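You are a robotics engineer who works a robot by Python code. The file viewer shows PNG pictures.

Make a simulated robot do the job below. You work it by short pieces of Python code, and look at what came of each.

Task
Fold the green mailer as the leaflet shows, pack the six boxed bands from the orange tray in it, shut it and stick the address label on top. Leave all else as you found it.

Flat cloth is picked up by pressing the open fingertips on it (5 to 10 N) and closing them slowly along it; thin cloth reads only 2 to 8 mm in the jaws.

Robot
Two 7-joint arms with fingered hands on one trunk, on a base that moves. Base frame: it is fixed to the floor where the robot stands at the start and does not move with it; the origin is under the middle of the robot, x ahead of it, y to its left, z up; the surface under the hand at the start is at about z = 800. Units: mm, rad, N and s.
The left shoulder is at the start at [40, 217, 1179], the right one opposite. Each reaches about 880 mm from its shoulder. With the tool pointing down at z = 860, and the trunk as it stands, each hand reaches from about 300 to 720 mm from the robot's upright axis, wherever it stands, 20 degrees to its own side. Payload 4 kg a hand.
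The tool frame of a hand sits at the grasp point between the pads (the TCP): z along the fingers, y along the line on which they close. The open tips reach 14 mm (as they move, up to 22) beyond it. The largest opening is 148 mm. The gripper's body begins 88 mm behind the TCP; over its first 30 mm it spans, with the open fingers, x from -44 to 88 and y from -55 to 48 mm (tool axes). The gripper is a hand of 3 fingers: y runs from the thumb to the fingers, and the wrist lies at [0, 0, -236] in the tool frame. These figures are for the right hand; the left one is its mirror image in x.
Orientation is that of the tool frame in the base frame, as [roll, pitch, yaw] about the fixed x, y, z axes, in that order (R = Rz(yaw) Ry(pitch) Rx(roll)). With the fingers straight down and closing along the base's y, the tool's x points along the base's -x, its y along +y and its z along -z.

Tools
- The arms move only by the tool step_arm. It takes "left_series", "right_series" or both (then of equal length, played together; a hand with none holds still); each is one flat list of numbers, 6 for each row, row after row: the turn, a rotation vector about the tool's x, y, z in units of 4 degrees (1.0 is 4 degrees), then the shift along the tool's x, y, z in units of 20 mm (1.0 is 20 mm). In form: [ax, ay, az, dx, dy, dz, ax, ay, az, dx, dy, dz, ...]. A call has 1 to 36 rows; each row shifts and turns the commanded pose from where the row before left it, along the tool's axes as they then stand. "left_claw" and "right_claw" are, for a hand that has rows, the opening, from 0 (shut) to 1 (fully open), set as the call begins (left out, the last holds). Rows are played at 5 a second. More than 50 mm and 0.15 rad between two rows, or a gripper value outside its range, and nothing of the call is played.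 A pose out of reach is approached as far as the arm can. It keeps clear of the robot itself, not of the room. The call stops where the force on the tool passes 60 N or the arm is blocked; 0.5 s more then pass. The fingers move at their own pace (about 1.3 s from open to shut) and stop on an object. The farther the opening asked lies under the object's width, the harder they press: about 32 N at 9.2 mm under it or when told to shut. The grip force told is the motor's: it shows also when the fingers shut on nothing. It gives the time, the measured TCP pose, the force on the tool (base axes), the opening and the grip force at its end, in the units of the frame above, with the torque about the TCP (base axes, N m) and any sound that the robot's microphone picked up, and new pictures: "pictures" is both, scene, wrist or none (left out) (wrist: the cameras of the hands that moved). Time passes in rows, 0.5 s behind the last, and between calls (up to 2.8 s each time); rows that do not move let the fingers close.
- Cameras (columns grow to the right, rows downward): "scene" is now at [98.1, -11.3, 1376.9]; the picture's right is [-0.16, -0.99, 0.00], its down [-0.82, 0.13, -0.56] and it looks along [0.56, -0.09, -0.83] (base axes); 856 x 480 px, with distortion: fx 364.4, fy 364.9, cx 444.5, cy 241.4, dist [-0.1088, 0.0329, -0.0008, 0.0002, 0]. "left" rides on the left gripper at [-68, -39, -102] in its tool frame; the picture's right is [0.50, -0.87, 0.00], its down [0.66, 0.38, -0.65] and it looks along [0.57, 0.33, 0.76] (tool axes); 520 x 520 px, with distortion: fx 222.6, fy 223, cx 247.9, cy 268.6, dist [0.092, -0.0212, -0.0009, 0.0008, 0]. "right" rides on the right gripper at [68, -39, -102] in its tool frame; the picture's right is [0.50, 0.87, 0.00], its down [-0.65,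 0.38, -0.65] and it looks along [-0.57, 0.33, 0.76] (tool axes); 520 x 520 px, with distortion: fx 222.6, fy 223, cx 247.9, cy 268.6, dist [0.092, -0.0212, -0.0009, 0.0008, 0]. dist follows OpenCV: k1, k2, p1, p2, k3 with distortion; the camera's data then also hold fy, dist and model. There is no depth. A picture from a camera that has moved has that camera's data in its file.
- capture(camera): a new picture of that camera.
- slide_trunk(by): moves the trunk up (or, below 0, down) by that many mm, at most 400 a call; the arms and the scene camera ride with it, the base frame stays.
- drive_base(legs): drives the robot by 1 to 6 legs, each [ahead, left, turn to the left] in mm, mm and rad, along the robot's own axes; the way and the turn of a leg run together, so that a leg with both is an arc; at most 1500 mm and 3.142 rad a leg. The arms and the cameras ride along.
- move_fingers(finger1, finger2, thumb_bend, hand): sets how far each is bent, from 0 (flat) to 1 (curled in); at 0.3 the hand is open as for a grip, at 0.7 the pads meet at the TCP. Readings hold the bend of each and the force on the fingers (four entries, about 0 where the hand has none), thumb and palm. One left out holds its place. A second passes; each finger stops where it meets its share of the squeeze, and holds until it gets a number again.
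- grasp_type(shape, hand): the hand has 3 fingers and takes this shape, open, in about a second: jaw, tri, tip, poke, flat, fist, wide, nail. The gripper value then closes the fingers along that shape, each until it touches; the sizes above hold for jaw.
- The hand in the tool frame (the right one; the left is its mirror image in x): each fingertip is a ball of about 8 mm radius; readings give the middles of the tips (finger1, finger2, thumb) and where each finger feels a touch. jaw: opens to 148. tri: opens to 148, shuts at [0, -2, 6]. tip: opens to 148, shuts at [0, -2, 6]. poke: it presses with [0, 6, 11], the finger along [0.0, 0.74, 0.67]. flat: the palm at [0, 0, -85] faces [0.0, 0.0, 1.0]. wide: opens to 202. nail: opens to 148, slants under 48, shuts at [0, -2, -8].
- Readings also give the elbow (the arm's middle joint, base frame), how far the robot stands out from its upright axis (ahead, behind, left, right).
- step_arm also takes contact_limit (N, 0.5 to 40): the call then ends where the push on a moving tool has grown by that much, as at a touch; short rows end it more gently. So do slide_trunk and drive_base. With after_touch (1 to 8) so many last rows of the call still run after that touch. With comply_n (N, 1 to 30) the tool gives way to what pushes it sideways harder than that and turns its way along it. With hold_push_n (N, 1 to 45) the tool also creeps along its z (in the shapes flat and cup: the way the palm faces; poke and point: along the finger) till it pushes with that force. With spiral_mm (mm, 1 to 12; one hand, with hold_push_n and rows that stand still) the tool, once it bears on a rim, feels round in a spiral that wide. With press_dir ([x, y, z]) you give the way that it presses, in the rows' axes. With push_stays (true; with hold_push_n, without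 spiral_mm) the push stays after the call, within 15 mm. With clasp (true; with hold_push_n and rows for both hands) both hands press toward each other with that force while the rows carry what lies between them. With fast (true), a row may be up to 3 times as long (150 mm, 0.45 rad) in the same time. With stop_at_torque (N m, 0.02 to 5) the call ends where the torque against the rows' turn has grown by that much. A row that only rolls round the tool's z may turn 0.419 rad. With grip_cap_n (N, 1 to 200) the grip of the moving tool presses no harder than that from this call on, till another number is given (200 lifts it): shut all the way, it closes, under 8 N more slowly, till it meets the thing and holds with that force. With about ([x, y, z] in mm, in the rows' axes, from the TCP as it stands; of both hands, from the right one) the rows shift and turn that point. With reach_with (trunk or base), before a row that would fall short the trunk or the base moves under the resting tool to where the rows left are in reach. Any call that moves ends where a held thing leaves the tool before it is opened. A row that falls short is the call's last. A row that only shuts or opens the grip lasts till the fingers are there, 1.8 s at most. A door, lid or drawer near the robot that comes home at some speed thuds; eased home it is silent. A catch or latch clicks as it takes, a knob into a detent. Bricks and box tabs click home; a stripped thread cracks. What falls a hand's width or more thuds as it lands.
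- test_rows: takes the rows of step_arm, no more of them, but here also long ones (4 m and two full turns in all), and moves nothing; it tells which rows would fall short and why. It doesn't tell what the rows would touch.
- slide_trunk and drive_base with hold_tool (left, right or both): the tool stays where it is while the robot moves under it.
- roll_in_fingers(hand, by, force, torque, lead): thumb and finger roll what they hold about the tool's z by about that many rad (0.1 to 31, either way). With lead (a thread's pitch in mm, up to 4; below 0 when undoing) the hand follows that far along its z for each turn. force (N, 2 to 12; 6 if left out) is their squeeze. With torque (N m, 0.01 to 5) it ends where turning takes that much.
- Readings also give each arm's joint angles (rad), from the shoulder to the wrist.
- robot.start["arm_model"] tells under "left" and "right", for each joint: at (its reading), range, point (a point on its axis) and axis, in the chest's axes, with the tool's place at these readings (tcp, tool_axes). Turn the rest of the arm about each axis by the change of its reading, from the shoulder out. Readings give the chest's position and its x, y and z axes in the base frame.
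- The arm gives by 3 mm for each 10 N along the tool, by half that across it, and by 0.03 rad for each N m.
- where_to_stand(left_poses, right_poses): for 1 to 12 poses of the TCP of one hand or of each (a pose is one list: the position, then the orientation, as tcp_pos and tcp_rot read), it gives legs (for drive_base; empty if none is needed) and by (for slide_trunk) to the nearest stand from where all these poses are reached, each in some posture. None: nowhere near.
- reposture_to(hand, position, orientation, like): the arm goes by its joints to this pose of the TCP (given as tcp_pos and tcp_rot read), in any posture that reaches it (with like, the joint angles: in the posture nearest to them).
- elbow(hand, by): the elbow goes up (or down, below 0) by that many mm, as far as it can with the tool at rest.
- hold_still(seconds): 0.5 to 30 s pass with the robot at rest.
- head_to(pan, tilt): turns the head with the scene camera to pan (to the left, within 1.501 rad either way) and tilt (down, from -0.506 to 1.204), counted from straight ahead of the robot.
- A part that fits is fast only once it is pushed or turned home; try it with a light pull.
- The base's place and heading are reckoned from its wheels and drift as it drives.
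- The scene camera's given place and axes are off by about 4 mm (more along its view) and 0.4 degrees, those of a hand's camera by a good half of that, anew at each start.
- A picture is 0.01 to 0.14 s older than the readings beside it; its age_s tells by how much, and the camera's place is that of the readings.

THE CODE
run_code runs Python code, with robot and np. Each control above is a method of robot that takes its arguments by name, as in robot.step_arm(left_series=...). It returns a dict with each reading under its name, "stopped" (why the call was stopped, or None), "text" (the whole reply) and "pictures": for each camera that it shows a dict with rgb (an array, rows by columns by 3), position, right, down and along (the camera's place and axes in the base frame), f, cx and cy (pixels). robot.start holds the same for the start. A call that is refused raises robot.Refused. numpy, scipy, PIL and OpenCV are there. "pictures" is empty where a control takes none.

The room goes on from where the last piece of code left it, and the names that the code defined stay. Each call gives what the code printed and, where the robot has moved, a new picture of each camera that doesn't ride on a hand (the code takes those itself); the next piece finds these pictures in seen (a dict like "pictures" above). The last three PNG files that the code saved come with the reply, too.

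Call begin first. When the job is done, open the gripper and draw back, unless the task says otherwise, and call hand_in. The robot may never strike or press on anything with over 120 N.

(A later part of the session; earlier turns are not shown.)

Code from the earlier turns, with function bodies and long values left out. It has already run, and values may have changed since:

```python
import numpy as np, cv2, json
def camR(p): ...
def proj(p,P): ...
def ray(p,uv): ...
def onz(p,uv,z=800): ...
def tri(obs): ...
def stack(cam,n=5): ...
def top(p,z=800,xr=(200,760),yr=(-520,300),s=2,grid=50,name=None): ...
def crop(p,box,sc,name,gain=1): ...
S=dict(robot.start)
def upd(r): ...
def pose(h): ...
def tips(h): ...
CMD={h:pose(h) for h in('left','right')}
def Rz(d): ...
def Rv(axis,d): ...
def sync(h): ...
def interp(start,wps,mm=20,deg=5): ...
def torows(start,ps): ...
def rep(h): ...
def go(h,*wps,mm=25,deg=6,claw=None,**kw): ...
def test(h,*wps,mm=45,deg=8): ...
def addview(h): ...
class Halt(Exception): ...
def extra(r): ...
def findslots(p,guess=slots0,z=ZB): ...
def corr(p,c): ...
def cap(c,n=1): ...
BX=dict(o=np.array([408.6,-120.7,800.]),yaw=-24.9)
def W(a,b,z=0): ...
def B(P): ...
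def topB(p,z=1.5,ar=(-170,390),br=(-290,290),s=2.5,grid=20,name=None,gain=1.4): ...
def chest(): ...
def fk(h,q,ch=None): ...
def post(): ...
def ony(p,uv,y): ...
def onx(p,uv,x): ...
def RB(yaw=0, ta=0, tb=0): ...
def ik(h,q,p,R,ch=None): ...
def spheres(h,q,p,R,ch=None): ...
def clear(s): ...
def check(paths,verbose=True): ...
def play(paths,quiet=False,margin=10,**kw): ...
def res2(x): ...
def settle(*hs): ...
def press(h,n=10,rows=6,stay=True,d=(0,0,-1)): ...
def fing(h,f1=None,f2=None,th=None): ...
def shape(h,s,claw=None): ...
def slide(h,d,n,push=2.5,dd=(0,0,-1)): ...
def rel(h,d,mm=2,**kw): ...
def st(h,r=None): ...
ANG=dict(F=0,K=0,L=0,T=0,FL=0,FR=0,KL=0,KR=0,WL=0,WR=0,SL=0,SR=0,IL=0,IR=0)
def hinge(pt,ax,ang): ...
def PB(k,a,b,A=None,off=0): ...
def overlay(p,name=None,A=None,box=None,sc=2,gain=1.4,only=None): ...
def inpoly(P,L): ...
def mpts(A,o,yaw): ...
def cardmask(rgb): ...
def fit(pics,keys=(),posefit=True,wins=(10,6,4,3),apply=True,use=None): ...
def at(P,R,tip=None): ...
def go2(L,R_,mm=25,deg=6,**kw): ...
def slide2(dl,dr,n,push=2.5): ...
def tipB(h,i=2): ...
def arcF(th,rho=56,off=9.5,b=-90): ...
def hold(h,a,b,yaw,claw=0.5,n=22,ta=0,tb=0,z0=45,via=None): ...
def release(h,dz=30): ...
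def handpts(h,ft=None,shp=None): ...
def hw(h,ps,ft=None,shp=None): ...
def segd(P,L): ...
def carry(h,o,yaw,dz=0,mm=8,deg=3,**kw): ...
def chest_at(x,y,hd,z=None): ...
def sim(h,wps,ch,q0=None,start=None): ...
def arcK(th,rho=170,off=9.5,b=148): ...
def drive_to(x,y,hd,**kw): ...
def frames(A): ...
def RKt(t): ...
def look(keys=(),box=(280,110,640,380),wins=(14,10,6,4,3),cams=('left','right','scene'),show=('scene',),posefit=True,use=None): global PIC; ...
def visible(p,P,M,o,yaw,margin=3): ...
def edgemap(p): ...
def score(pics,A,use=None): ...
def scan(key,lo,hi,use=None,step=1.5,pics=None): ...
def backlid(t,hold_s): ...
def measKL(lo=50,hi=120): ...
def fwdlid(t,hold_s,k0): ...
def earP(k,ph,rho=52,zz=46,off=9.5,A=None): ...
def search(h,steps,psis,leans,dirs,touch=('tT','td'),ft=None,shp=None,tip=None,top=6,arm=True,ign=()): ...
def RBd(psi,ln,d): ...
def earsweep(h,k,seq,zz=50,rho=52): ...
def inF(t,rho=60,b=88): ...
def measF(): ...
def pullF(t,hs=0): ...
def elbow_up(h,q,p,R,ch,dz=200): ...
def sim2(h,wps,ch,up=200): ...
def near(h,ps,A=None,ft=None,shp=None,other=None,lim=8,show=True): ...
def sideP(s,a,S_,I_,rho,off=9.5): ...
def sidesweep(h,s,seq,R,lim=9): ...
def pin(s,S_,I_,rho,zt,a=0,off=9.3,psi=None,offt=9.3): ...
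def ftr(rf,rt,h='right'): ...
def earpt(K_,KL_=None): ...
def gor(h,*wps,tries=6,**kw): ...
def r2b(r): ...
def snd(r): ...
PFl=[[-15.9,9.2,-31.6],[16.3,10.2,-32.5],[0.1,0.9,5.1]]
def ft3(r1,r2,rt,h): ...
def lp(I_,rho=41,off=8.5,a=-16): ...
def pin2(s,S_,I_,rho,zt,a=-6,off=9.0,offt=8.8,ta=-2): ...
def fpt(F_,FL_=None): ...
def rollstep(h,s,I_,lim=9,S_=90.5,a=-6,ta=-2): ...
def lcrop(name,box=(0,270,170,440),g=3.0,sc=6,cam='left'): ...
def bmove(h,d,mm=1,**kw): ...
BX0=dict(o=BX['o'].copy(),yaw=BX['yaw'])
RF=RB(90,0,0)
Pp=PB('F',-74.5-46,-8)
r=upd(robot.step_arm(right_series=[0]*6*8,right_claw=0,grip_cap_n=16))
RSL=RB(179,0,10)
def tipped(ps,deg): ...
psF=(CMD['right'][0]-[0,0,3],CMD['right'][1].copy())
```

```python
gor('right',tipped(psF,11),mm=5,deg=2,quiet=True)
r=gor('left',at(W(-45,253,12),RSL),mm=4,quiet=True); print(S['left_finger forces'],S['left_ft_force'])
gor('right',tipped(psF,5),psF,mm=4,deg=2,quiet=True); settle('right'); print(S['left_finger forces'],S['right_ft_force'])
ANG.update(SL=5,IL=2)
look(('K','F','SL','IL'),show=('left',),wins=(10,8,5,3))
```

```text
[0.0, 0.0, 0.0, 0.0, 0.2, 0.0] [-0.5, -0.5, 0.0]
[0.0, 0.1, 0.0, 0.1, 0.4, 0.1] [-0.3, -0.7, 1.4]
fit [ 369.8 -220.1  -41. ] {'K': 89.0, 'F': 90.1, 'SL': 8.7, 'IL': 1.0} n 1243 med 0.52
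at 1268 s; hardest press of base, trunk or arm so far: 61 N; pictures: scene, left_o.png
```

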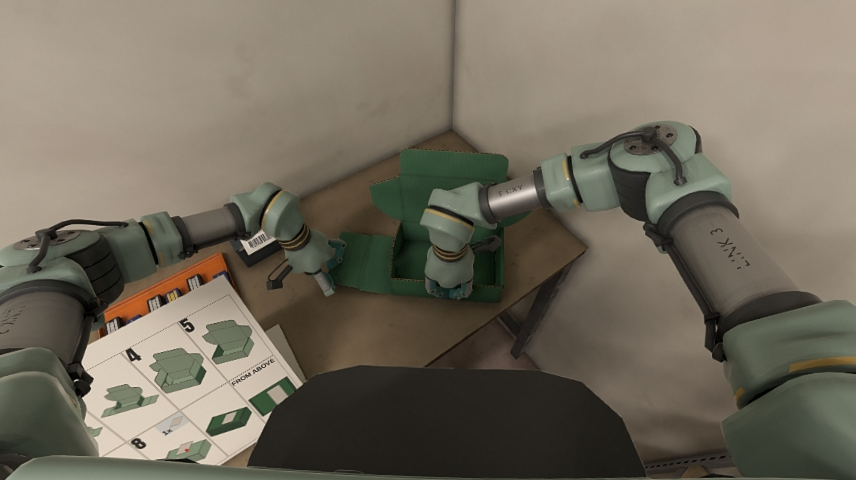

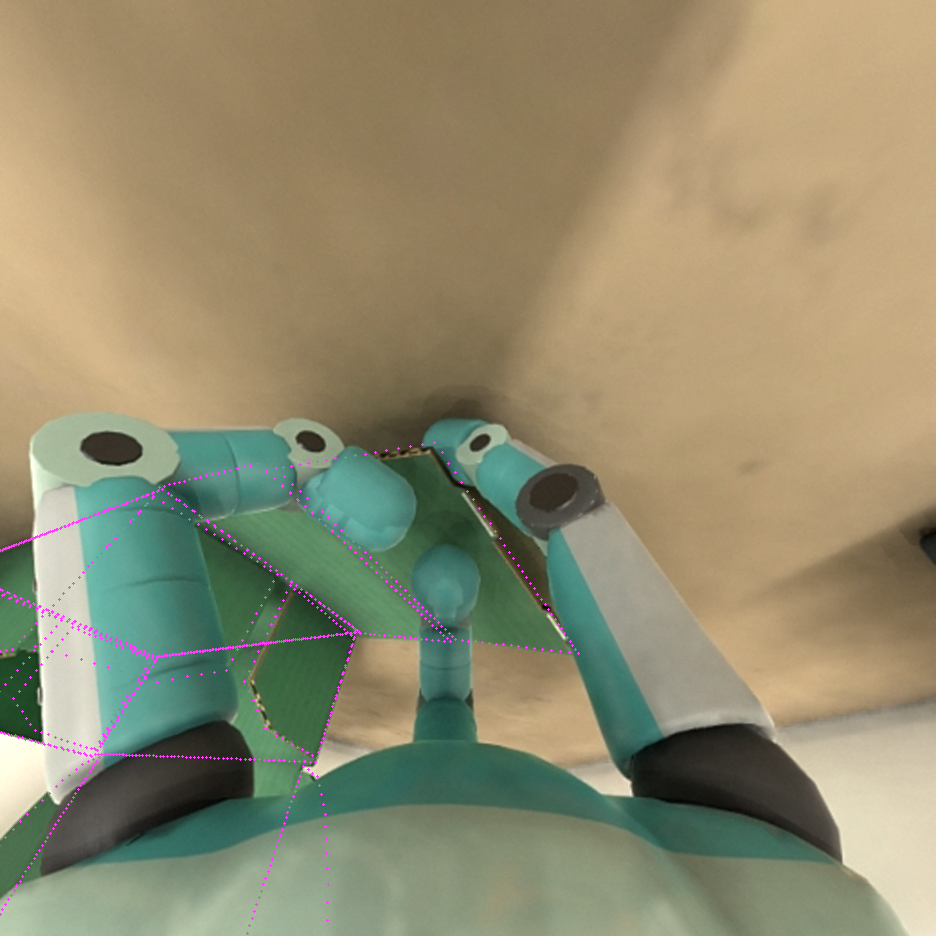

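```python
r=upd(robot.step_arm(right_series=[0]*6*6,right_claw=.3)); extra(r); sync('right')
gor('right',CMD['right'][0]+[0,0,55],mm=10,quiet=True)
look(('K','F','SL','IL'),show=(),wins=(8,5,3))
hold('right',-3,-42,60,claw=.3,n=20,z0=45,via=[(W(-6,-42,108),RB(60,0,0))])
look(('K','F','SL','IL'),show=(),wins=(8,5,3)); print(B(np.array(tips('left')))[2].round(1))
RSL=RB(179,0,10)
sidesweep('left',1,[(10,5,-52,57),(17,12,-48,57)],RSL,lim=4)
ANG.update(SL=17,IL=12); look(('SL','IL'),show=(),wins=(12,8,5,3))
bmove('left',(0,32,0),mm=4); bmove('left',(0,0,40),mm=10); settle('left')
ANG.update(SL=8,IL=6); look(('SL','IL','FL','KL'),show=('scene','left'),wins=(14,8,5,3),box=(230,110,590,380))
```

```text
fit [ 370.3 -220.1  -41. ] {'K': 89.0, 'F': 90.4, 'SL': 6.5, 'IL': 7.8} n 1271 med 0.51
  >> stopped in row 7 (right hand): the force on the tool changed by as much as was asked; the commanded pose now lies on the row's line, as far along as the tool got
r t=1277.7 p=[ 341.1 -250.8  817.5] err=[ 0.1 -0.2 -0.6] 0.1deg F=[-3.6, -0.9, 20.1] ff=[11.1, 6.0, 0.1, 0.1, 3.0, 0.0] w=44.5 elb=[114.1, -315.3, 1199.8]
r tips [[-27.7, -57.2, 10.7], [-2.1, -13.4, 11.0], [24.2, -57.4, 10.7]] F [-2.1 -3.  20.1] [[25.6, 15.4, 14.1], [-25.5, 13.0, 15.5], [-1.5, -32.9, 14.3]] [11.1, 6.0, 3.0]
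fit [ 369.9 -221.4  -40.5] {'K': 89.3, 'F': 91.4, 'SL': 9.0, 'IL': 2.7} n 1273 med 0.51
[-55.4 255.9  11.8]
(10, 5) [0.1, 0.0, 0.4] (17, 12) [0.0, 0.0, 0.8] 
fit [ 370.4 -220.6  -40.5] {'SL': 16.9, 'IL': 12.9} n 1246 med 0.51
fit [ 370.2 -220.5  -40.5] {'SL': 9.9, 'IL': -17.2, 'FL': 84.3, 'KL': 80.8} n 1267 med 0.51
at 1285 s; hardest press of base, trunk or arm so far: 61 N; pictures: scene, scene_o.png, left_o.png
```

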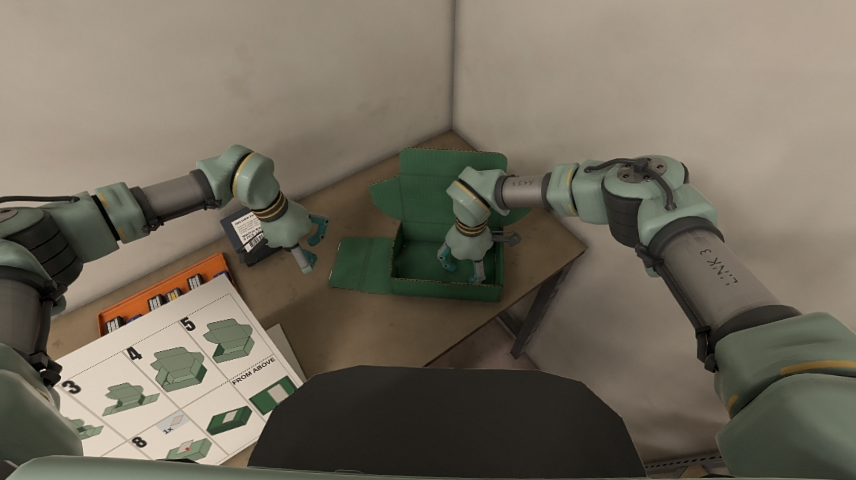

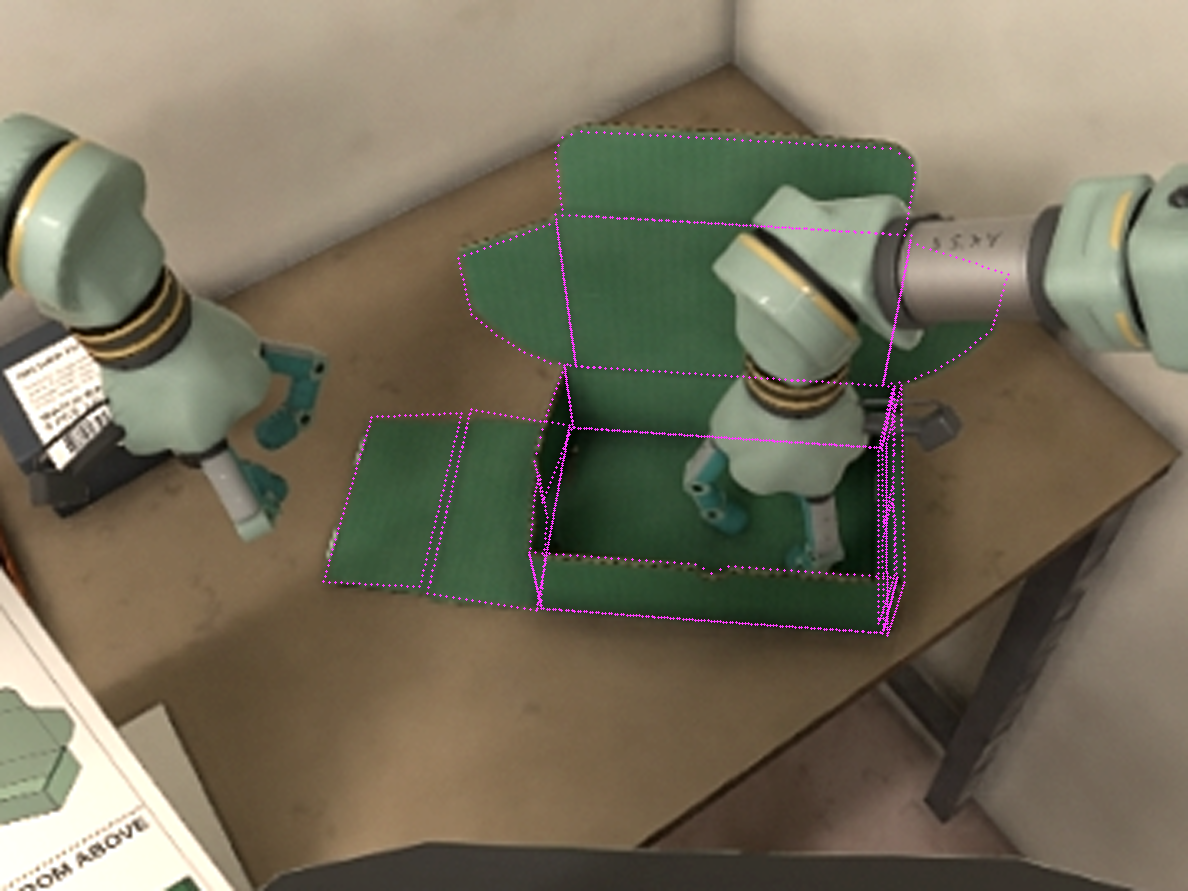

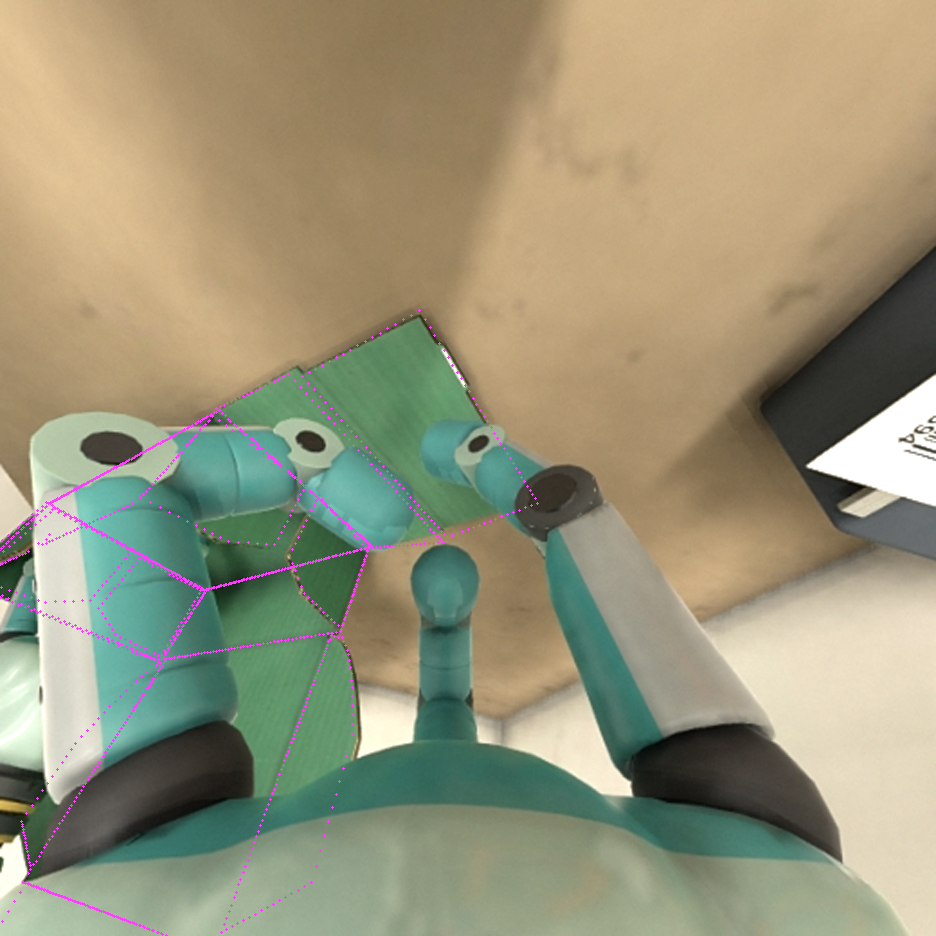

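```python
ANG.update(SL=2,IL=0); fit(list(PIC.values()),keys=['SL'],wins=(6,4,3))
def earP2(k,ang,rho=58,h=48,off=9.5):
    a=(-74.5-h) if k[0]=='F' else (73.5+h); return W(*PB(k,a,112.5+rho,{k:ang},-off))
for k in ('FL','KL'):
    print(k,[B(earP2(k,x)).round(0).tolist() for x in (84,110,140)])
    search('left',[(earP2(k,x),{k:x},(k,)) for x in (84,110,138)],[140,160,180,195],[0,12,24],[45,90,135,180],top=6)
```

```text
fit [ 370.3 -220.7  -40.6] {'SL': 2.1} n 1262 med 0.52
FL [[-17.0, 128.0, 48.0], [-16.0, 102.0, 48.0], [-29.0, 74.0, 48.0]]
5 psi 195 lean 24 dir 90 1m-FL {'leaf': 11}
3 psi 160 lean 12 dir 45 1m-FL {}
3 psi 180 lean 24 dir 90 1m-FL {'leaf': 15}
2 psi 195 lean 12 dir 90 2m-KL {'leaf': 27}
1 psi 180 lean 12 dir 90 1m-FL {'leaf': 32}
0 psi 140 lean 12 dir 45 tm-KL {}
KL [[17.0, 128.0, 50.0], [16.0, 102.0, 50.0], [30.0, 74.0, 50.0]]
2 psi 160 lean 12 dir 135 2p-L {}
2 psi 160 lean 24 dir 135 1m-FL {'leaf': 18}
2 psi 195 lean 24 dir 180 2p-L {'leaf': 21}
-3 psi 140 lean 12 dir 135 1m-FL {}
-3 psi 140 lean 24 dir 90 body-WL {'leaf': 28}
-3 psi 180 lean 24 dir 135 1m-FL {'leaf': 11}
at 1285 s; hardest press of base, trunk or arm so far: 61 N; pictures: none, as the robot has not moved
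```

```python
def epin(k,ang,rho=57,h=52):
    a=(-74.5-h) if k[0]=='F' else (73.5+h); return W(*PB(k,a,112.5+rho,{k:ang}))
fc=ft3(9,9,9,'left')
def eplan(k,psi0,dpsi,ta,tb,amax=138,h=52):
    out={}
    for x in (84,100,120,amax):
        R=RB(psi0+dpsi*(x-84)/(amax-84),ta,tb)
        for kk,v in near('left',at(epin(k,x,h=h),R,(0,0,6)),{k:x},fc,'jaw',lim=12,show=False).items():
            if kk.endswith(k) and kk[1] in 'Td': continue
            out[kk]=min(v,out.get(kk,99))
    return dict(sorted(out.items(),key=lambda kv:kv[1])[:5])
for ta,tb in ((0,0),(4,4),(0,8)):
    print('FL',ta,tb,eplan('FL',186,-54,ta,tb,h=50))
for psi0,dp in ((114,54),(174,20),(54,54)):
  for ta,tb in ((-10,0),(-15,4),(-12,10)):
    print('KL',psi0,ta,tb,eplan('KL',psi0,dp,ta,tb,h=48))
```

```text
FL 0 0 {'body-OTHER': -6, '1m-FL': 0, '1m-F': 3, '2d-KL': 5, '2T-KL': 7}
FL 4 4 {'1m-FL': -2, '2d-KL': 4, '2m-KL': 6, '1m-F': 6, 'body-OTHER': 6}
FL 0 8 {'1m-FL': -3, '1m-F': 2, '2d-KL': 5, '2T-KL': 7, '2m-KL': 7}
KL 114 -10 0 {'body-OTHER': -12, 'tm-KL': 0, '1d-FL': 3, '1m-FL': 4, '1m-KL': 5}
KL 114 -15 4 {'1m-FL': 1, 'tm-KL': 1, '1d-FL': 2, '1m-KL': 5, 'body-OTHER': 5}
KL 114 -12 10 {'1m-FL': 1, '1d-FL': 2, 'tm-KL': 3, '1T-FL': 6, '1m-KL': 6}
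KL 174 -10 0 {'body-OTHER': -12, '2p-L': -4, '2m-KL': 0, '2m-L': 0, '1d-FL': 1}
KL 174 -15 4 {'1d-FL': 0, '2m-KL': 0, '1m-FL': 1, '2p-L': 1, '1m-KL': 3}
KL 174 -12 10 {'2m-KL': -2, '2p-L': -2, '1d-FL': 0, '1m-FL': 2, '2m-L': 2}
KL 54 -10 0 {'cam-WL': -17, 'body-OTHER': -12, 'tp-L': -3, 'tm-KL': -2, '2d-FL': 1}
KL 54 -15 4 {'cam-WL': -16, 'tm-KL': -4, '2d-FL': 0, '2m-FL': 1, 'tp-L': 1}
KL 54 -12 10 {'tm-KL': -5, 'cam-WL': -5, 'tp-L': -2, '2d-FL': 0, '2m-FL': 2}
at 1285 s; hardest press of base, trunk or arm so far: 61 N; pictures: none, as the robot has not moved
```

```python
def earbend(k,psi0,dpsi,ta,tb,amax=136,h=50,aend=90):
    x0=ANG[k]; Rf=lambda x: RB(psi0+dpsi*(x-84)/54,ta,tb); T=(0,0,6)
    p=at(epin(k,x0,h=h),Rf(x0),T); near('left',p,lim=6)
    gor('left',(p[0]+[0,0,48],p[1]),quiet=True,deg=8); gor('left',p,mm=8,quiet=True); settle('left')
    r=upd(robot.step_arm(left_series=[0]*6*8,left_claw=0,grip_cap_n=8)); extra(r); print(S['left_finger forces'],S['left_ft_force'])
    for x in list(np.linspace(x0,amax,5)[1:]):
        gor('left',at(epin(k,x,h=h),Rf(x),T),mm=4,deg=4,quiet=True); print(round(x),S['left_ft_force'],end=' ')
        if np.linalg.norm(S['left_ft_force'])>6: print('force'); break
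    upd(robot.hold_still(seconds=3))
    for x in list(np.linspace(x,aend,4)[1:]): gor('left',at(epin(k,x,h=h),Rf(x),T),mm=4,deg=4,quiet=True)
    r=upd(robot.step_arm(left_series=[0]*6*6,left_claw=.25)); extra(r); sync('left')
    gor('left',CMD['left'][0]+[0,0,50],mm=10,quiet=True); settle('left'); ANG[k]=aend; print()
gor('left',(W(-25,190,105),RB(180,0,5)),quiet=True); shape('left','jaw',.25)
earbend('FL',186,-54,3,5)
look(('K','F','FL','KL'),show=('left',),wins=(10,8,5,3))
```

```text
left [[-23.8, 12.3, 6.6], [23.0, 13.3, 5.8], [0.1, -26.2, 6.0]]
{'1T-FL': 4, '1d-FL': 5}
[7.2, 5.7, 0.1, 0.0, 7.7, 0.1] [-1.5, 0.6, -1.3]
97 [-1.9, 1.7, -0.5]   >> stopped in row 2 (right hand): the held thing left the tool; the commanded pose is now the measured one
l t=1299.2 p=[ 425.  -127.   858.1] err=[0. 0. 0.] 0.0deg F=[1.3, 0.8, 0.0] ff=[7.1, 5.9, 0.0, 0.0, 8.0, 0.1] w=3.9 elb=[431.0, 147.0, 1179.0]
110 [-1.3, 2.2, -0.9] 123 [-0.1, 0.3, -1.8] 136 [0.6, 3.4, -1.0] 
fit [ 369.8 -223.1  -41.2] {'K': 82.9, 'F': 91.2, 'FL': 89.0, 'KL': 83.2} n 1432 med 0.56
at 1315 s; hardest press of base, trunk or arm so far: 61 N; pictures: scene, left_o.png
```

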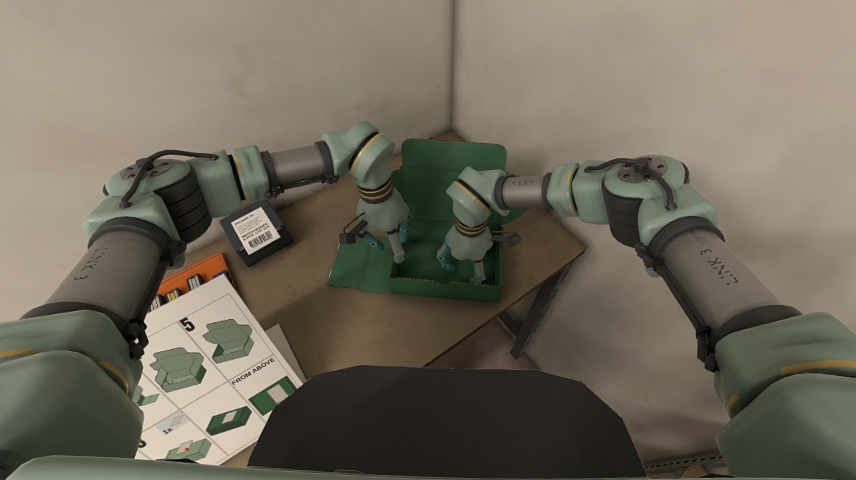

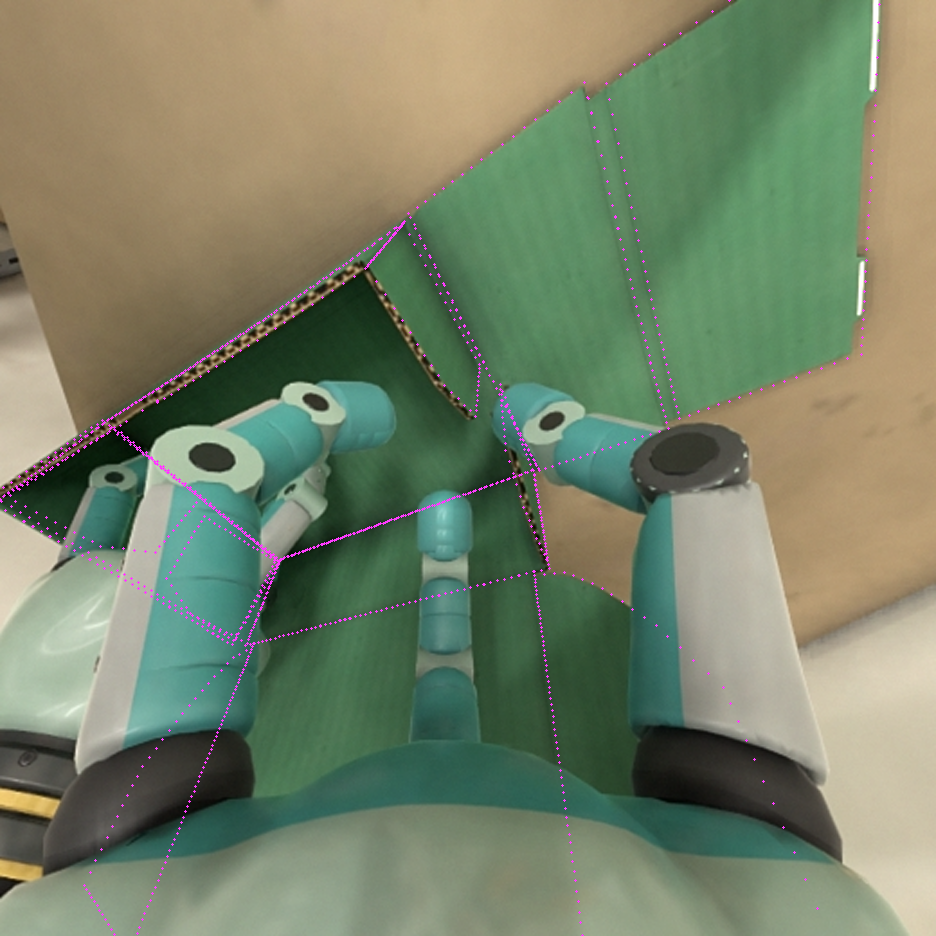

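```python
k='KL'; h=46; Rf=lambda x: RB(114+54*(x-84)/54,-13,6); T=(0,0,6)
p=at(epin(k,ANG[k],h=h),Rf(ANG[k]),T); near('left',p,lim=8)
gor('left',(W(0,125,118),RB(150,-6,6)),(p[0]+[0,0,52],p[1]),quiet=True,deg=8); gor('left',p,mm=8,quiet=True); settle('left')
r=upd(robot.step_arm(left_series=[0]*6*8,left_claw=0,grip_cap_n=10)); extra(r); print(S['left_finger forces'],S['left_ft_force'])
ANG['K']=90
for x in (90,102,114,126,136):
    gor('left',at(epin(k,x,h=h),Rf(x),T),mm=3,deg=4,quiet=True); print(round(x),S['left_ft_force'],end=' ')
    if np.linalg.norm(S['left_ft_force'])>7: print('force'); break
upd(robot.hold_still(seconds=3))
for x in list(np.linspace(x,91,4)[1:]): gor('left',at(epin(k,x,h=h),Rf(x),T),mm=4,deg=4,quiet=True)
r=upd(robot.step_arm(left_series=[0]*6*6,left_claw=.22)); extra(r); sync('left')
bmove('left',(-6,0,55),mm=10); settle('left'); ANG[k]=90; ANG['K']=87
look(('K','F','FL','KL'),show=('left','scene','right'),wins=(10,8,5,3))
```

```text
{'tT-KL': 4, 'td-KL': 5, 'tp-WL': 5, '1T-KL': 6}
[0.0, 7.8, 0.0, 0.0, 11.5, 0.0] [0.8, 0.1, 0.3]
90 [4.4, -2.2, 0.1] 102 [3.7, -0.2, 1.6] 114 [5.5, -0.9, 1.4] 126 [5.8, 0.9, 2.2] 136 [5.3, 4.4, 1.8] force
fit [ 370.5 -220.   -41.3] {'K': 89.2, 'F': 89.8, 'FL': 99.7, 'KL': 98.4} n 1481 med 0.52
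at 1342 s; hardest press of base, trunk or arm so far: 61 N; pictures: scene, left_o.png, scene_o.png, right_o.png
```

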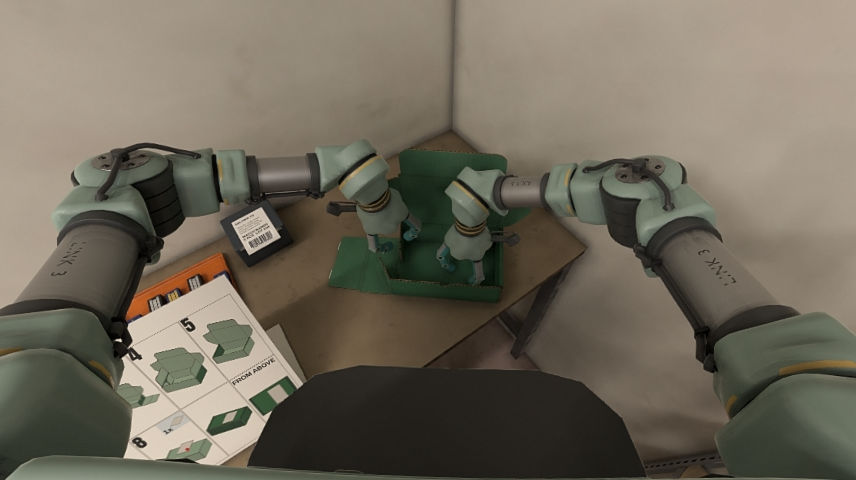

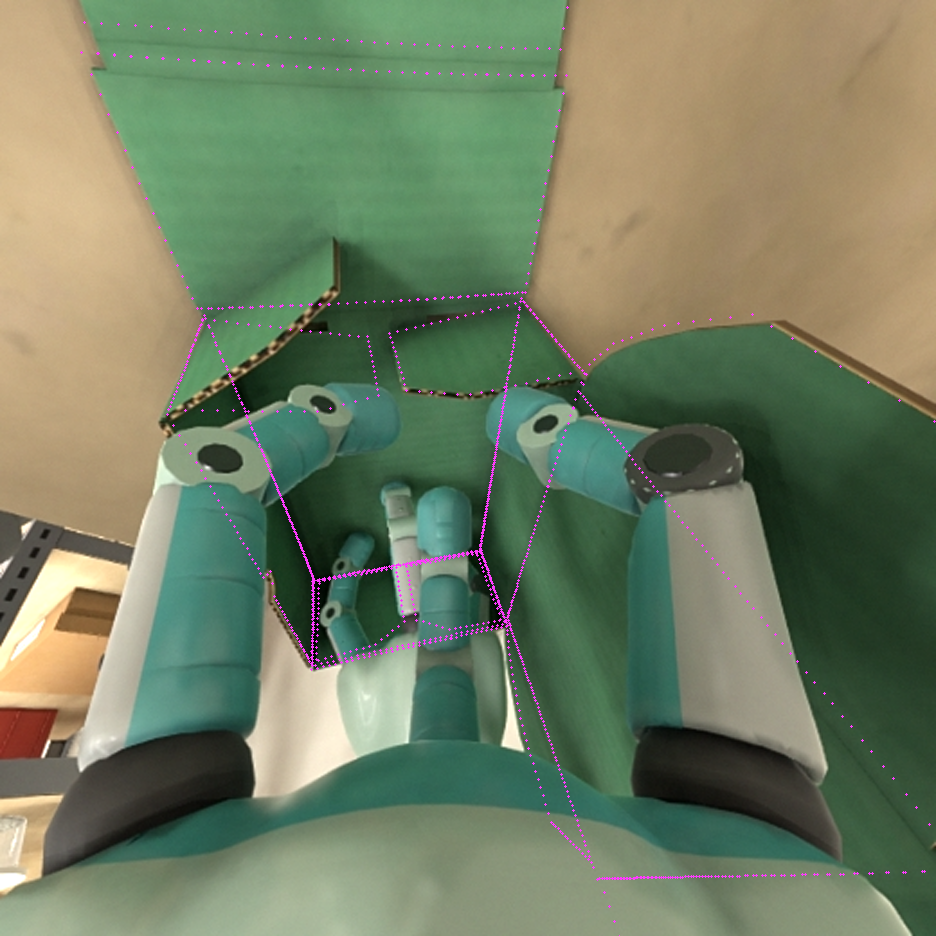

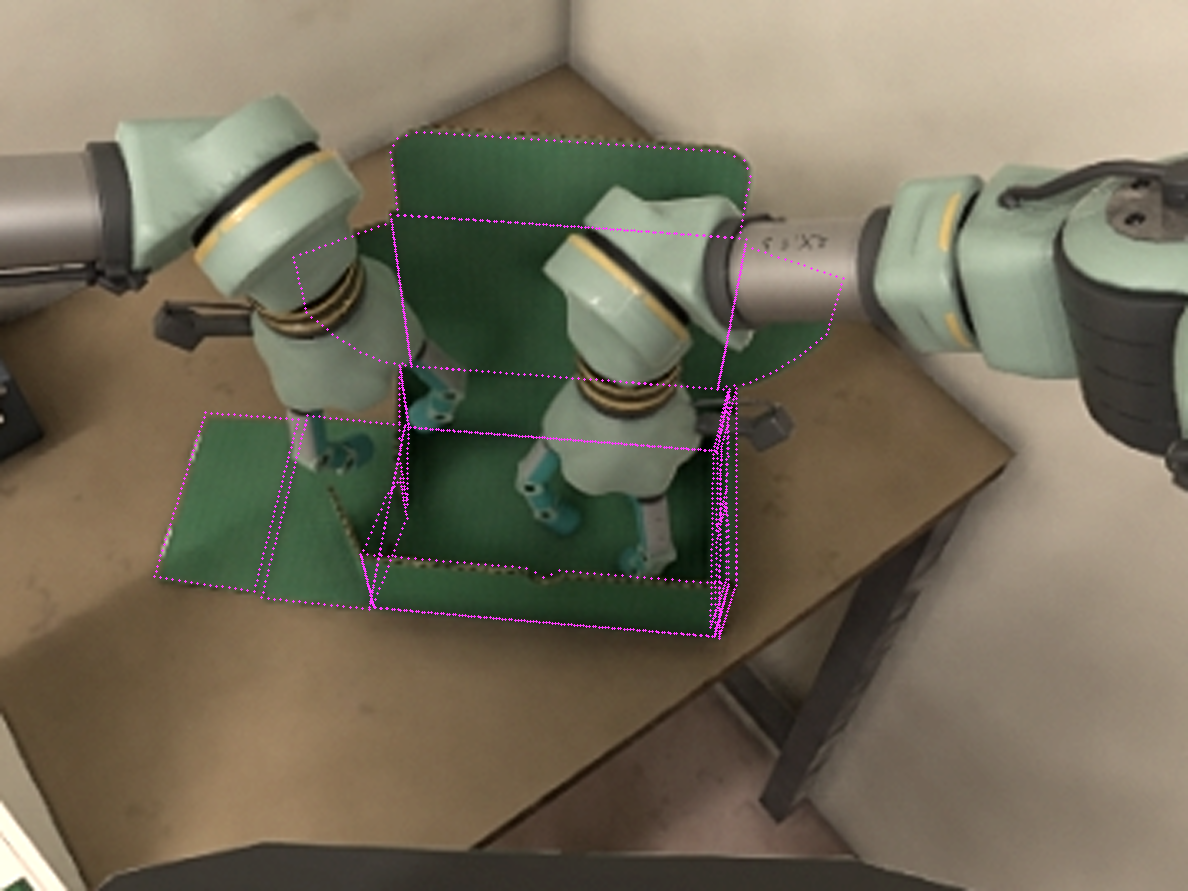

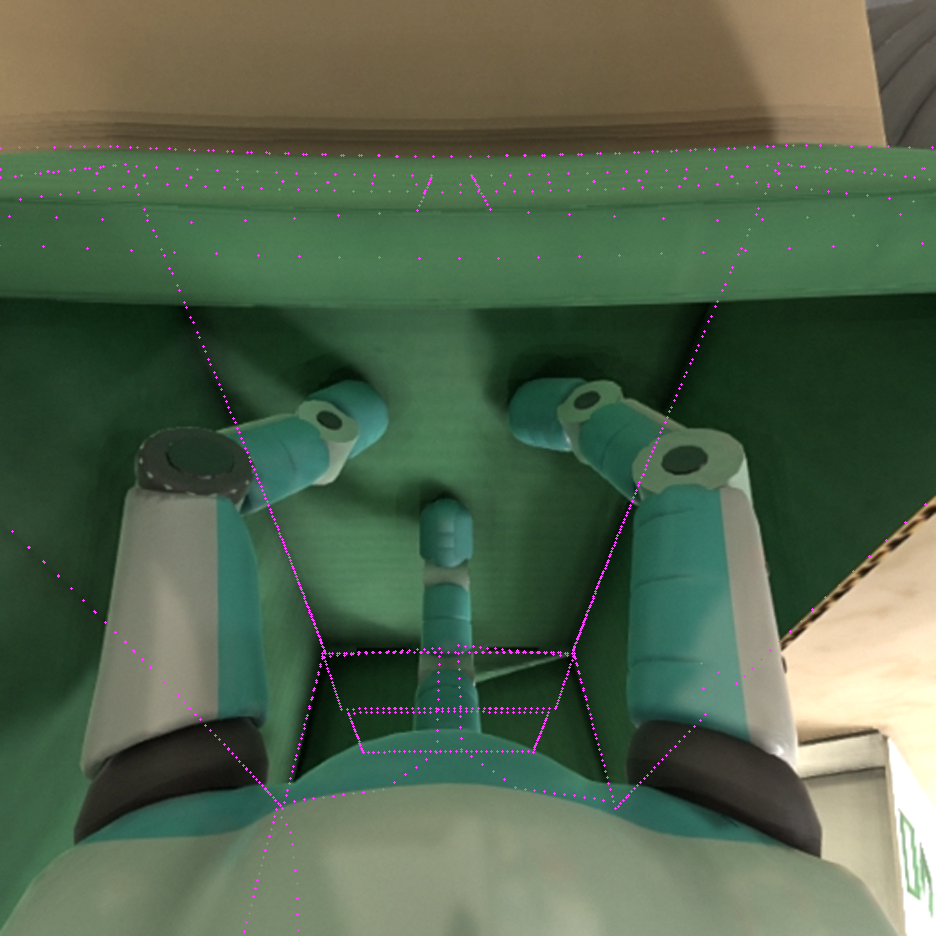

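```python
ANG['FL']=62; fit(list(PIC.values()),keys=['FL','KL'],wins=(14,8,5,3))
def eplan2(k,psi0,ta,tb,xs,rho,h,r=9):
    out={}
    for x in xs:
        R=RB(min(psi0-(x-84),192),ta,tb)
        for kk,v in near('left',at(epin(k,x,rho=rho,h=h),R,(0,0,6)),{k:x},ft3(r,r,r,'left'),'jaw',lim=12,show=False).items():
            if kk.endswith(k) and kk[1] in 'Td' and r<12: continue
            out[kk]=min(v,out.get(kk,99))
    return dict(sorted(out.items(),key=lambda kv:kv[1])[:6])
for psi0 in (186,126):
  for rho in (46,52):
    print(psi0,rho,eplan2('FL',psi0,0,6,(ANG['FL'],80,100,115,128),rho,52),'| open',eplan2('FL',psi0,0,6,(ANG['FL'],91),rho,52,r=24))
```

```text
fit [ 370.5 -220.   -41.3] {'FL': 61.5, 'KL': 98.5} n 1544 med 0.51
186 46 {'1m-FL': -5, '1m-F': 3, '2m-FL': 5, '1d-F': 10, 'tm-FL': 11} | open {'1T-FL': -4, '1d-FL': -4, '1m-FL': -2, '2T-FL': 3, '2d-FL': 4, '2d-KL': 4}
186 52 {'1m-FL': -5, '2m-FL': 7, '1m-F': 7, 'tm-FL': 11, '2d-KL': 12} | open {'1T-FL': -4, '1d-FL': -4, '1m-FL': -2, '2T-KL': -1, '2d-KL': -1, '2T-FL': 3}
126 46 {'1m-FL': 1, 'tm-FL': 5, '2m-FL': 8} | open {'tT-FL': 3, '1T-FL': 3, 'td-FL': 4, '1d-FL': 4, '1m-FL': 8}
126 52 {'1m-FL': 1, 'tm-FL': 7, '2m-FL': 9, 'td-KL': 9, 'tm-KL': 11, 'tT-KL': 12} | open {'tT-FL': 3, '1T-FL': 3, '1d-FL': 4, 'td-FL': 5, '1m-FL': 8}
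at 1342 s; hardest press of base, trunk or arm so far: 61 N; pictures: none, as the robot has not moved
```

```python
k='FL'; h=52; rho=48; Rf=lambda x: RB(126-(x-84),0,5); T=(0,0,6); x0=ANG[k]
p=at(epin(k,x0,rho,h),Rf(x0),T)
gor('left',(p[0]+[0,0,50],p[1]),quiet=True,deg=8,claw=.25); gor('left',p,mm=8,quiet=True); settle('left')
r=upd(robot.step_arm(left_series=[0]*6*8,left_claw=0,grip_cap_n=8)); extra(r); print(S['left_finger forces'],S['left_ft_force'])
for x in (75,90,105,118,130):
    gor('left',at(epin(k,x,rho,h),Rf(x),T),mm=4,deg=4,quiet=True); print(round(x),S['left_ft_force'],end=' ')
    if np.linalg.norm(S['left_ft_force'])>7: print('force'); break
upd(robot.hold_still(seconds=3))
for x in list(np.linspace(x,91,4)[1:]): gor('left',at(epin(k,x,rho,h),Rf(x),T),mm=4,deg=4,quiet=True)
r=upd(robot.step_arm(left_series=[0]*6*6,left_claw=.22)); extra(r); sync('left')
bmove('left',(0,0,55),mm=10); settle('left'); ANG[k]=90
look(('K','F','FL','KL'),show=('left',),wins=(14,8,5,3))
```

```text
[6.9, 7.7, 0.1, 0.0, 6.7, 0.0] [0.2, -1.0, -0.2]
75 [2.4, -0.6, 2.7] 90 [0.4, -1.0, 1.6] 105 [1.4, -1.4, 2.4] 118 [2.0, -1.7, 4.1] 130 [1.2, -1.9, 2.9] fit [ 369.3 -220.3  -41. ] {'K': 89.3, 'F': 90.4, 'FL': 93.6, 'KL': 96.4} n 1528 med 0.51
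at 1366 s; hardest press of base, trunk or arm so far: 61 N; pictures: scene, left_o.png
```

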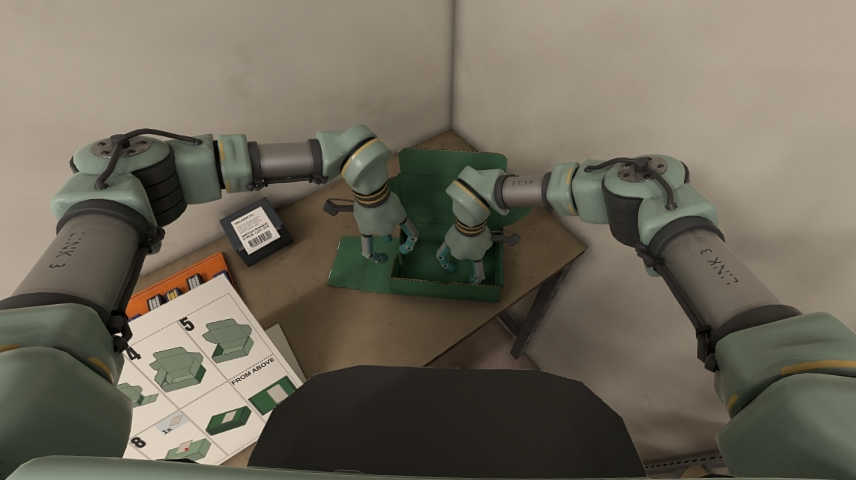

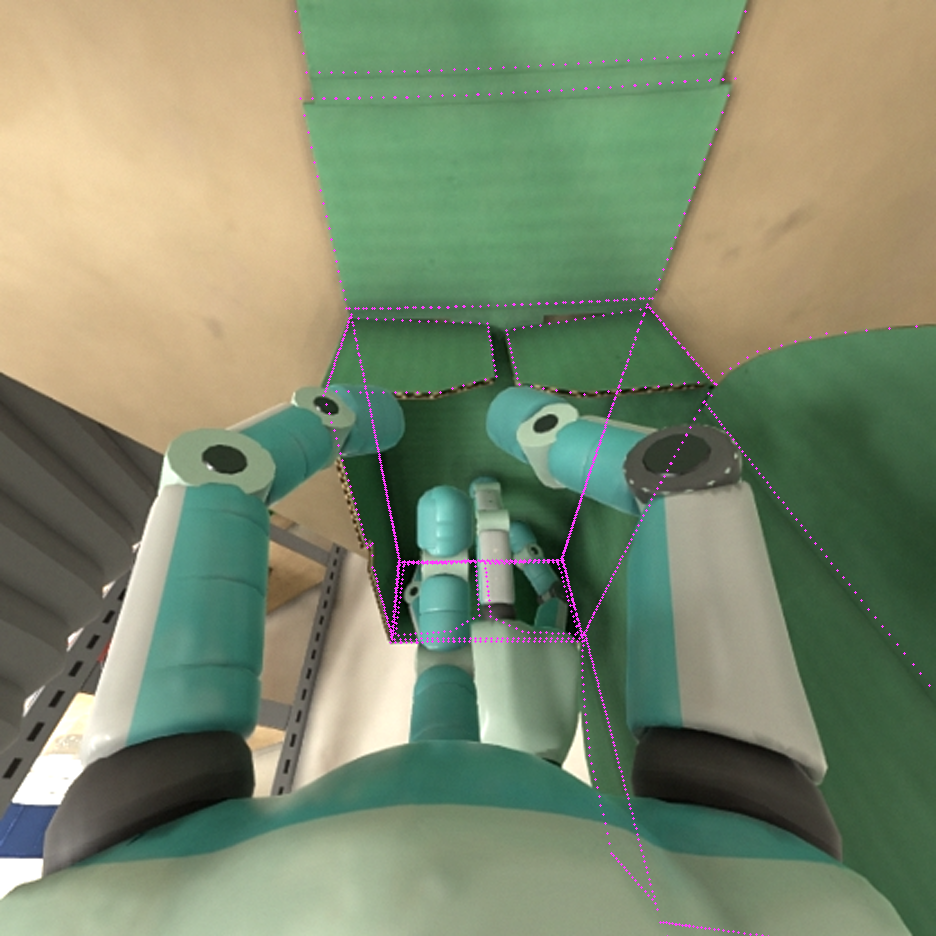

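```python
gor('left',(W(-40,170,115),RB(160,0,5)),(W(-45,235,70),RB(177,0,8)),quiet=True); shape('left','poke')
release('right',25); gor('right',(W(-6,-42,108),RB(60,0,0)),mm=15,quiet=True)
RF=RB(90,0,0); Pp=PB('F',-74.5-46,-8)
gor('right',at(W(*Pp)+[0,0,57],RF,(0,-2,6)),claw=.33,deg=8,quiet=True); gor('right',at(W(*Pp),RF,(0,-2,6)),mm=10,quiet=True); settle('right')
r=upd(robot.step_arm(right_series=[0]*6*8,right_claw=0,grip_cap_n=16)); extra(r); print(S['right_grip_width'],S['right_finger forces'],S['right_ft_force'])
carry('right',(372,-218),-36,dz=3); settle('right')
look(('K','F'),show=(),wins=(14,10,6,4,3))
RSL=RB(179,0,10)
gor('left',at(W(-40,288,50),RSL),quiet=False); gor('left',at(W(-40,286,12),RSL),mm=8,quiet=True); settle('left')
psF=(CMD['right'][0]-[0,0,3],CMD['right'][1].copy())
gor('right',tipped(psF,6),tipped(psF,11.5),mm=5,deg=2,quiet=True); settle('right')
r=gor('left',at(W(-40,252,12),RSL),mm=4,quiet=True); print(S['left_finger forces'],S['left_ft_force'])
gor('right',tipped(psF,5),psF,mm=4,deg=2,quiet=True); settle('right'); print(S['left_finger forces'],S['right_ft_force'])
r=upd(robot.step_arm(right_series=[0]*6*6,right_claw=.3)); extra(r); sync('right')
gor('right',CMD['right'][0]+[0,0,55],mm=10,quiet=True)
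ANG.update(SL=7,IL=4)
look(('K','F','SL','IL'),show=('left',),wins=(14,10,8,5,3)); print(B(np.array(tips('left')))[2].round(1))
```

```text
left [[-15.2, 9.6, -28.9], [14.9, 7.6, -29.3], [-0.2, 4.7, 5.8]]
r tips [[-28.5, -56.6, 27.4], [-0.1, -12.1, 27.5], [25.6, -57.3, 27.6]] F [-0.6 -0.1 -0.3] None [0.0, 0.1, 0.1]
0.8 [14.5, 14.5, 0.0, 0.0, 17.4, 0.0] [1.2, -0.9, 0.1]
r t=1381.4 p=[ 306.2 -180.   855.7] err=[ 1.5 -0.7 -0.2] 0.1deg F=[-0.2, 0.1, 0.3] ff=[15.7, 14.3, 0.1, 0.1, 18.9, 0.0] w=1.1 elb=[114.8, -325.7, 1238.7]
fit [ 370.  -222.   -40.5] {'K': 87.1, 'F': 90.0} n 1121 med 0.59
l t=1383.9 p=[527.1  24.7 854. ] err=[-1.8 -0.8 -0.7] 0.1deg F=[0.2, 0.2, -0.3] ff=[0.0, 0.0, 0.0, 0.0, 0.0, 0.1] w=0.0 elb=[454.2, 299.2, 1190.9]
[0.4, 0.0, 0.0, 0.1, 1.0, 0.1] [0.7, -0.3, 0.5]
[0.0, 0.1, 0.0, 0.1, 0.8, 0.0] [-0.4, -0.1, 0.3]
fit [ 372.  -223.3  -38.6] {'K': 82.4, 'F': 90.2, 'SL': 6.6, 'IL': 8.0} n 1161 med 0.45
[-32.  256.    9.4]
at 1398 s; hardest press of base, trunk or arm so far: 61 N; pictures: scene, left_o.png
```

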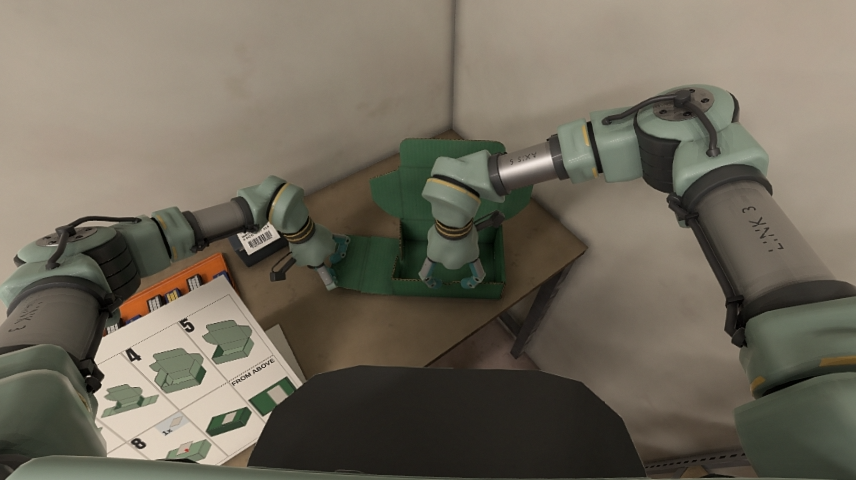

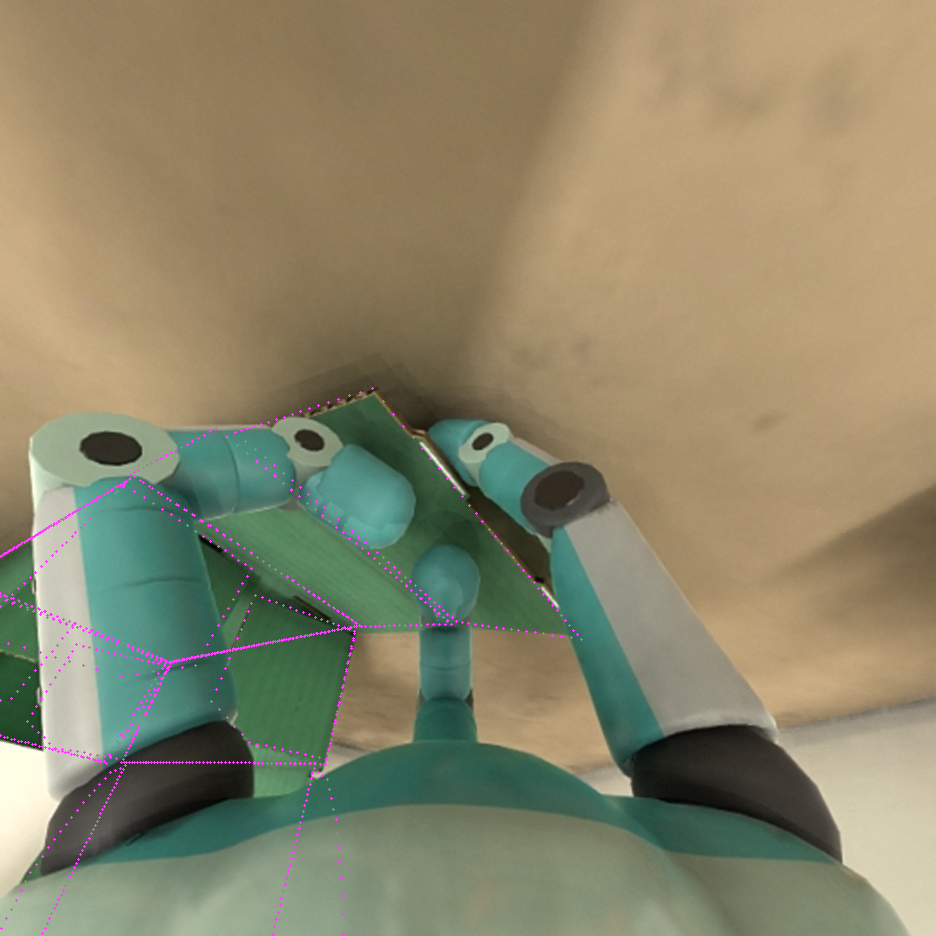

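```python
RE=RB(6,-9,-2); T=(0,-1,6)
def earpt2(K_): return W(*PB('KL',73.5+44,112.5+50,{'K':K_}))
P=earpt2(ANG['K']); near('right',at(P,RE,T),None,ft3(24,24,24,'right'),'jaw',lim=12); near('right',at(earpt2(90),RE,T),{'K':90},ft3(9,9,9,'right'),'jaw',lim=12)
gor('right',(W(-40,50,120),RB(45,-4,0)),at(P+[0,0,50],RE,T),claw=.22,deg=8); gor('right',at(P,RE,T),mm=8,quiet=True); settle('right')
r=upd(robot.step_arm(right_series=[0]*6*8,right_claw=0,grip_cap_n=12)); extra(r); print(S['right_finger forces'],S['right_ft_force'])
for K_ in (86,89,92):
    r=gor('right',at(earpt2(K_),RE,T),mm=2,quiet=True); print(K_,S['right_ft_force'])
settle('right'); ANG['K']=89
look(('K','F'),show=(),wins=(10,8,5,3))
```

```text
{'1d-FL': 4, '1T-KL': 4, '2T-KL': 4, '2p-WL': 4, '2d-KL': 5, '1d-KL': 5, '1m-FL': 7, '1T-FL': 7, '2m-KL': 7, '2m-WL': 7, '1m-KL': 12}
{'1T-KL': -4, '2T-KL': -4, '2d-KL': -3, '1d-KL': -2, 'tT-KL': -1, '2m-KL': 0, 'td-KL': 1, '1m-FL': 2, '1m-KL': 2, '1d-FL': 4, '2p-WL': 6, 'tm-KL': 9, '2m-WL': 10, '1T-FL': 12}
r t=1401.2 p=[ 463.3 -157.   906.6] err=[ 1.5  0.2 -0.5] 0.5deg F=[0.2, -0.3, -0.1] ff=[0.0, 0.0, 0.0, 0.0, 0.1, 0.0] w=32.6 elb=[174.4, -227.5, 1229.2]
[0.1, 0.1, 0.1, 0.0, 11.6, 0.1] [0.5, 0.4, 0.2]
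86 [0.4, -0.2, -0.7]
89 [0.5, 0.3, 0.7]
92 [-0.4, 1.2, 2.3]
fit [ 368.4 -223.4  -37.5] {'K': 87.5, 'F': 91.4} n 914 med 0.55
at 1410 s; hardest press of base, trunk or arm so far: 61 N; pictures: scene
```

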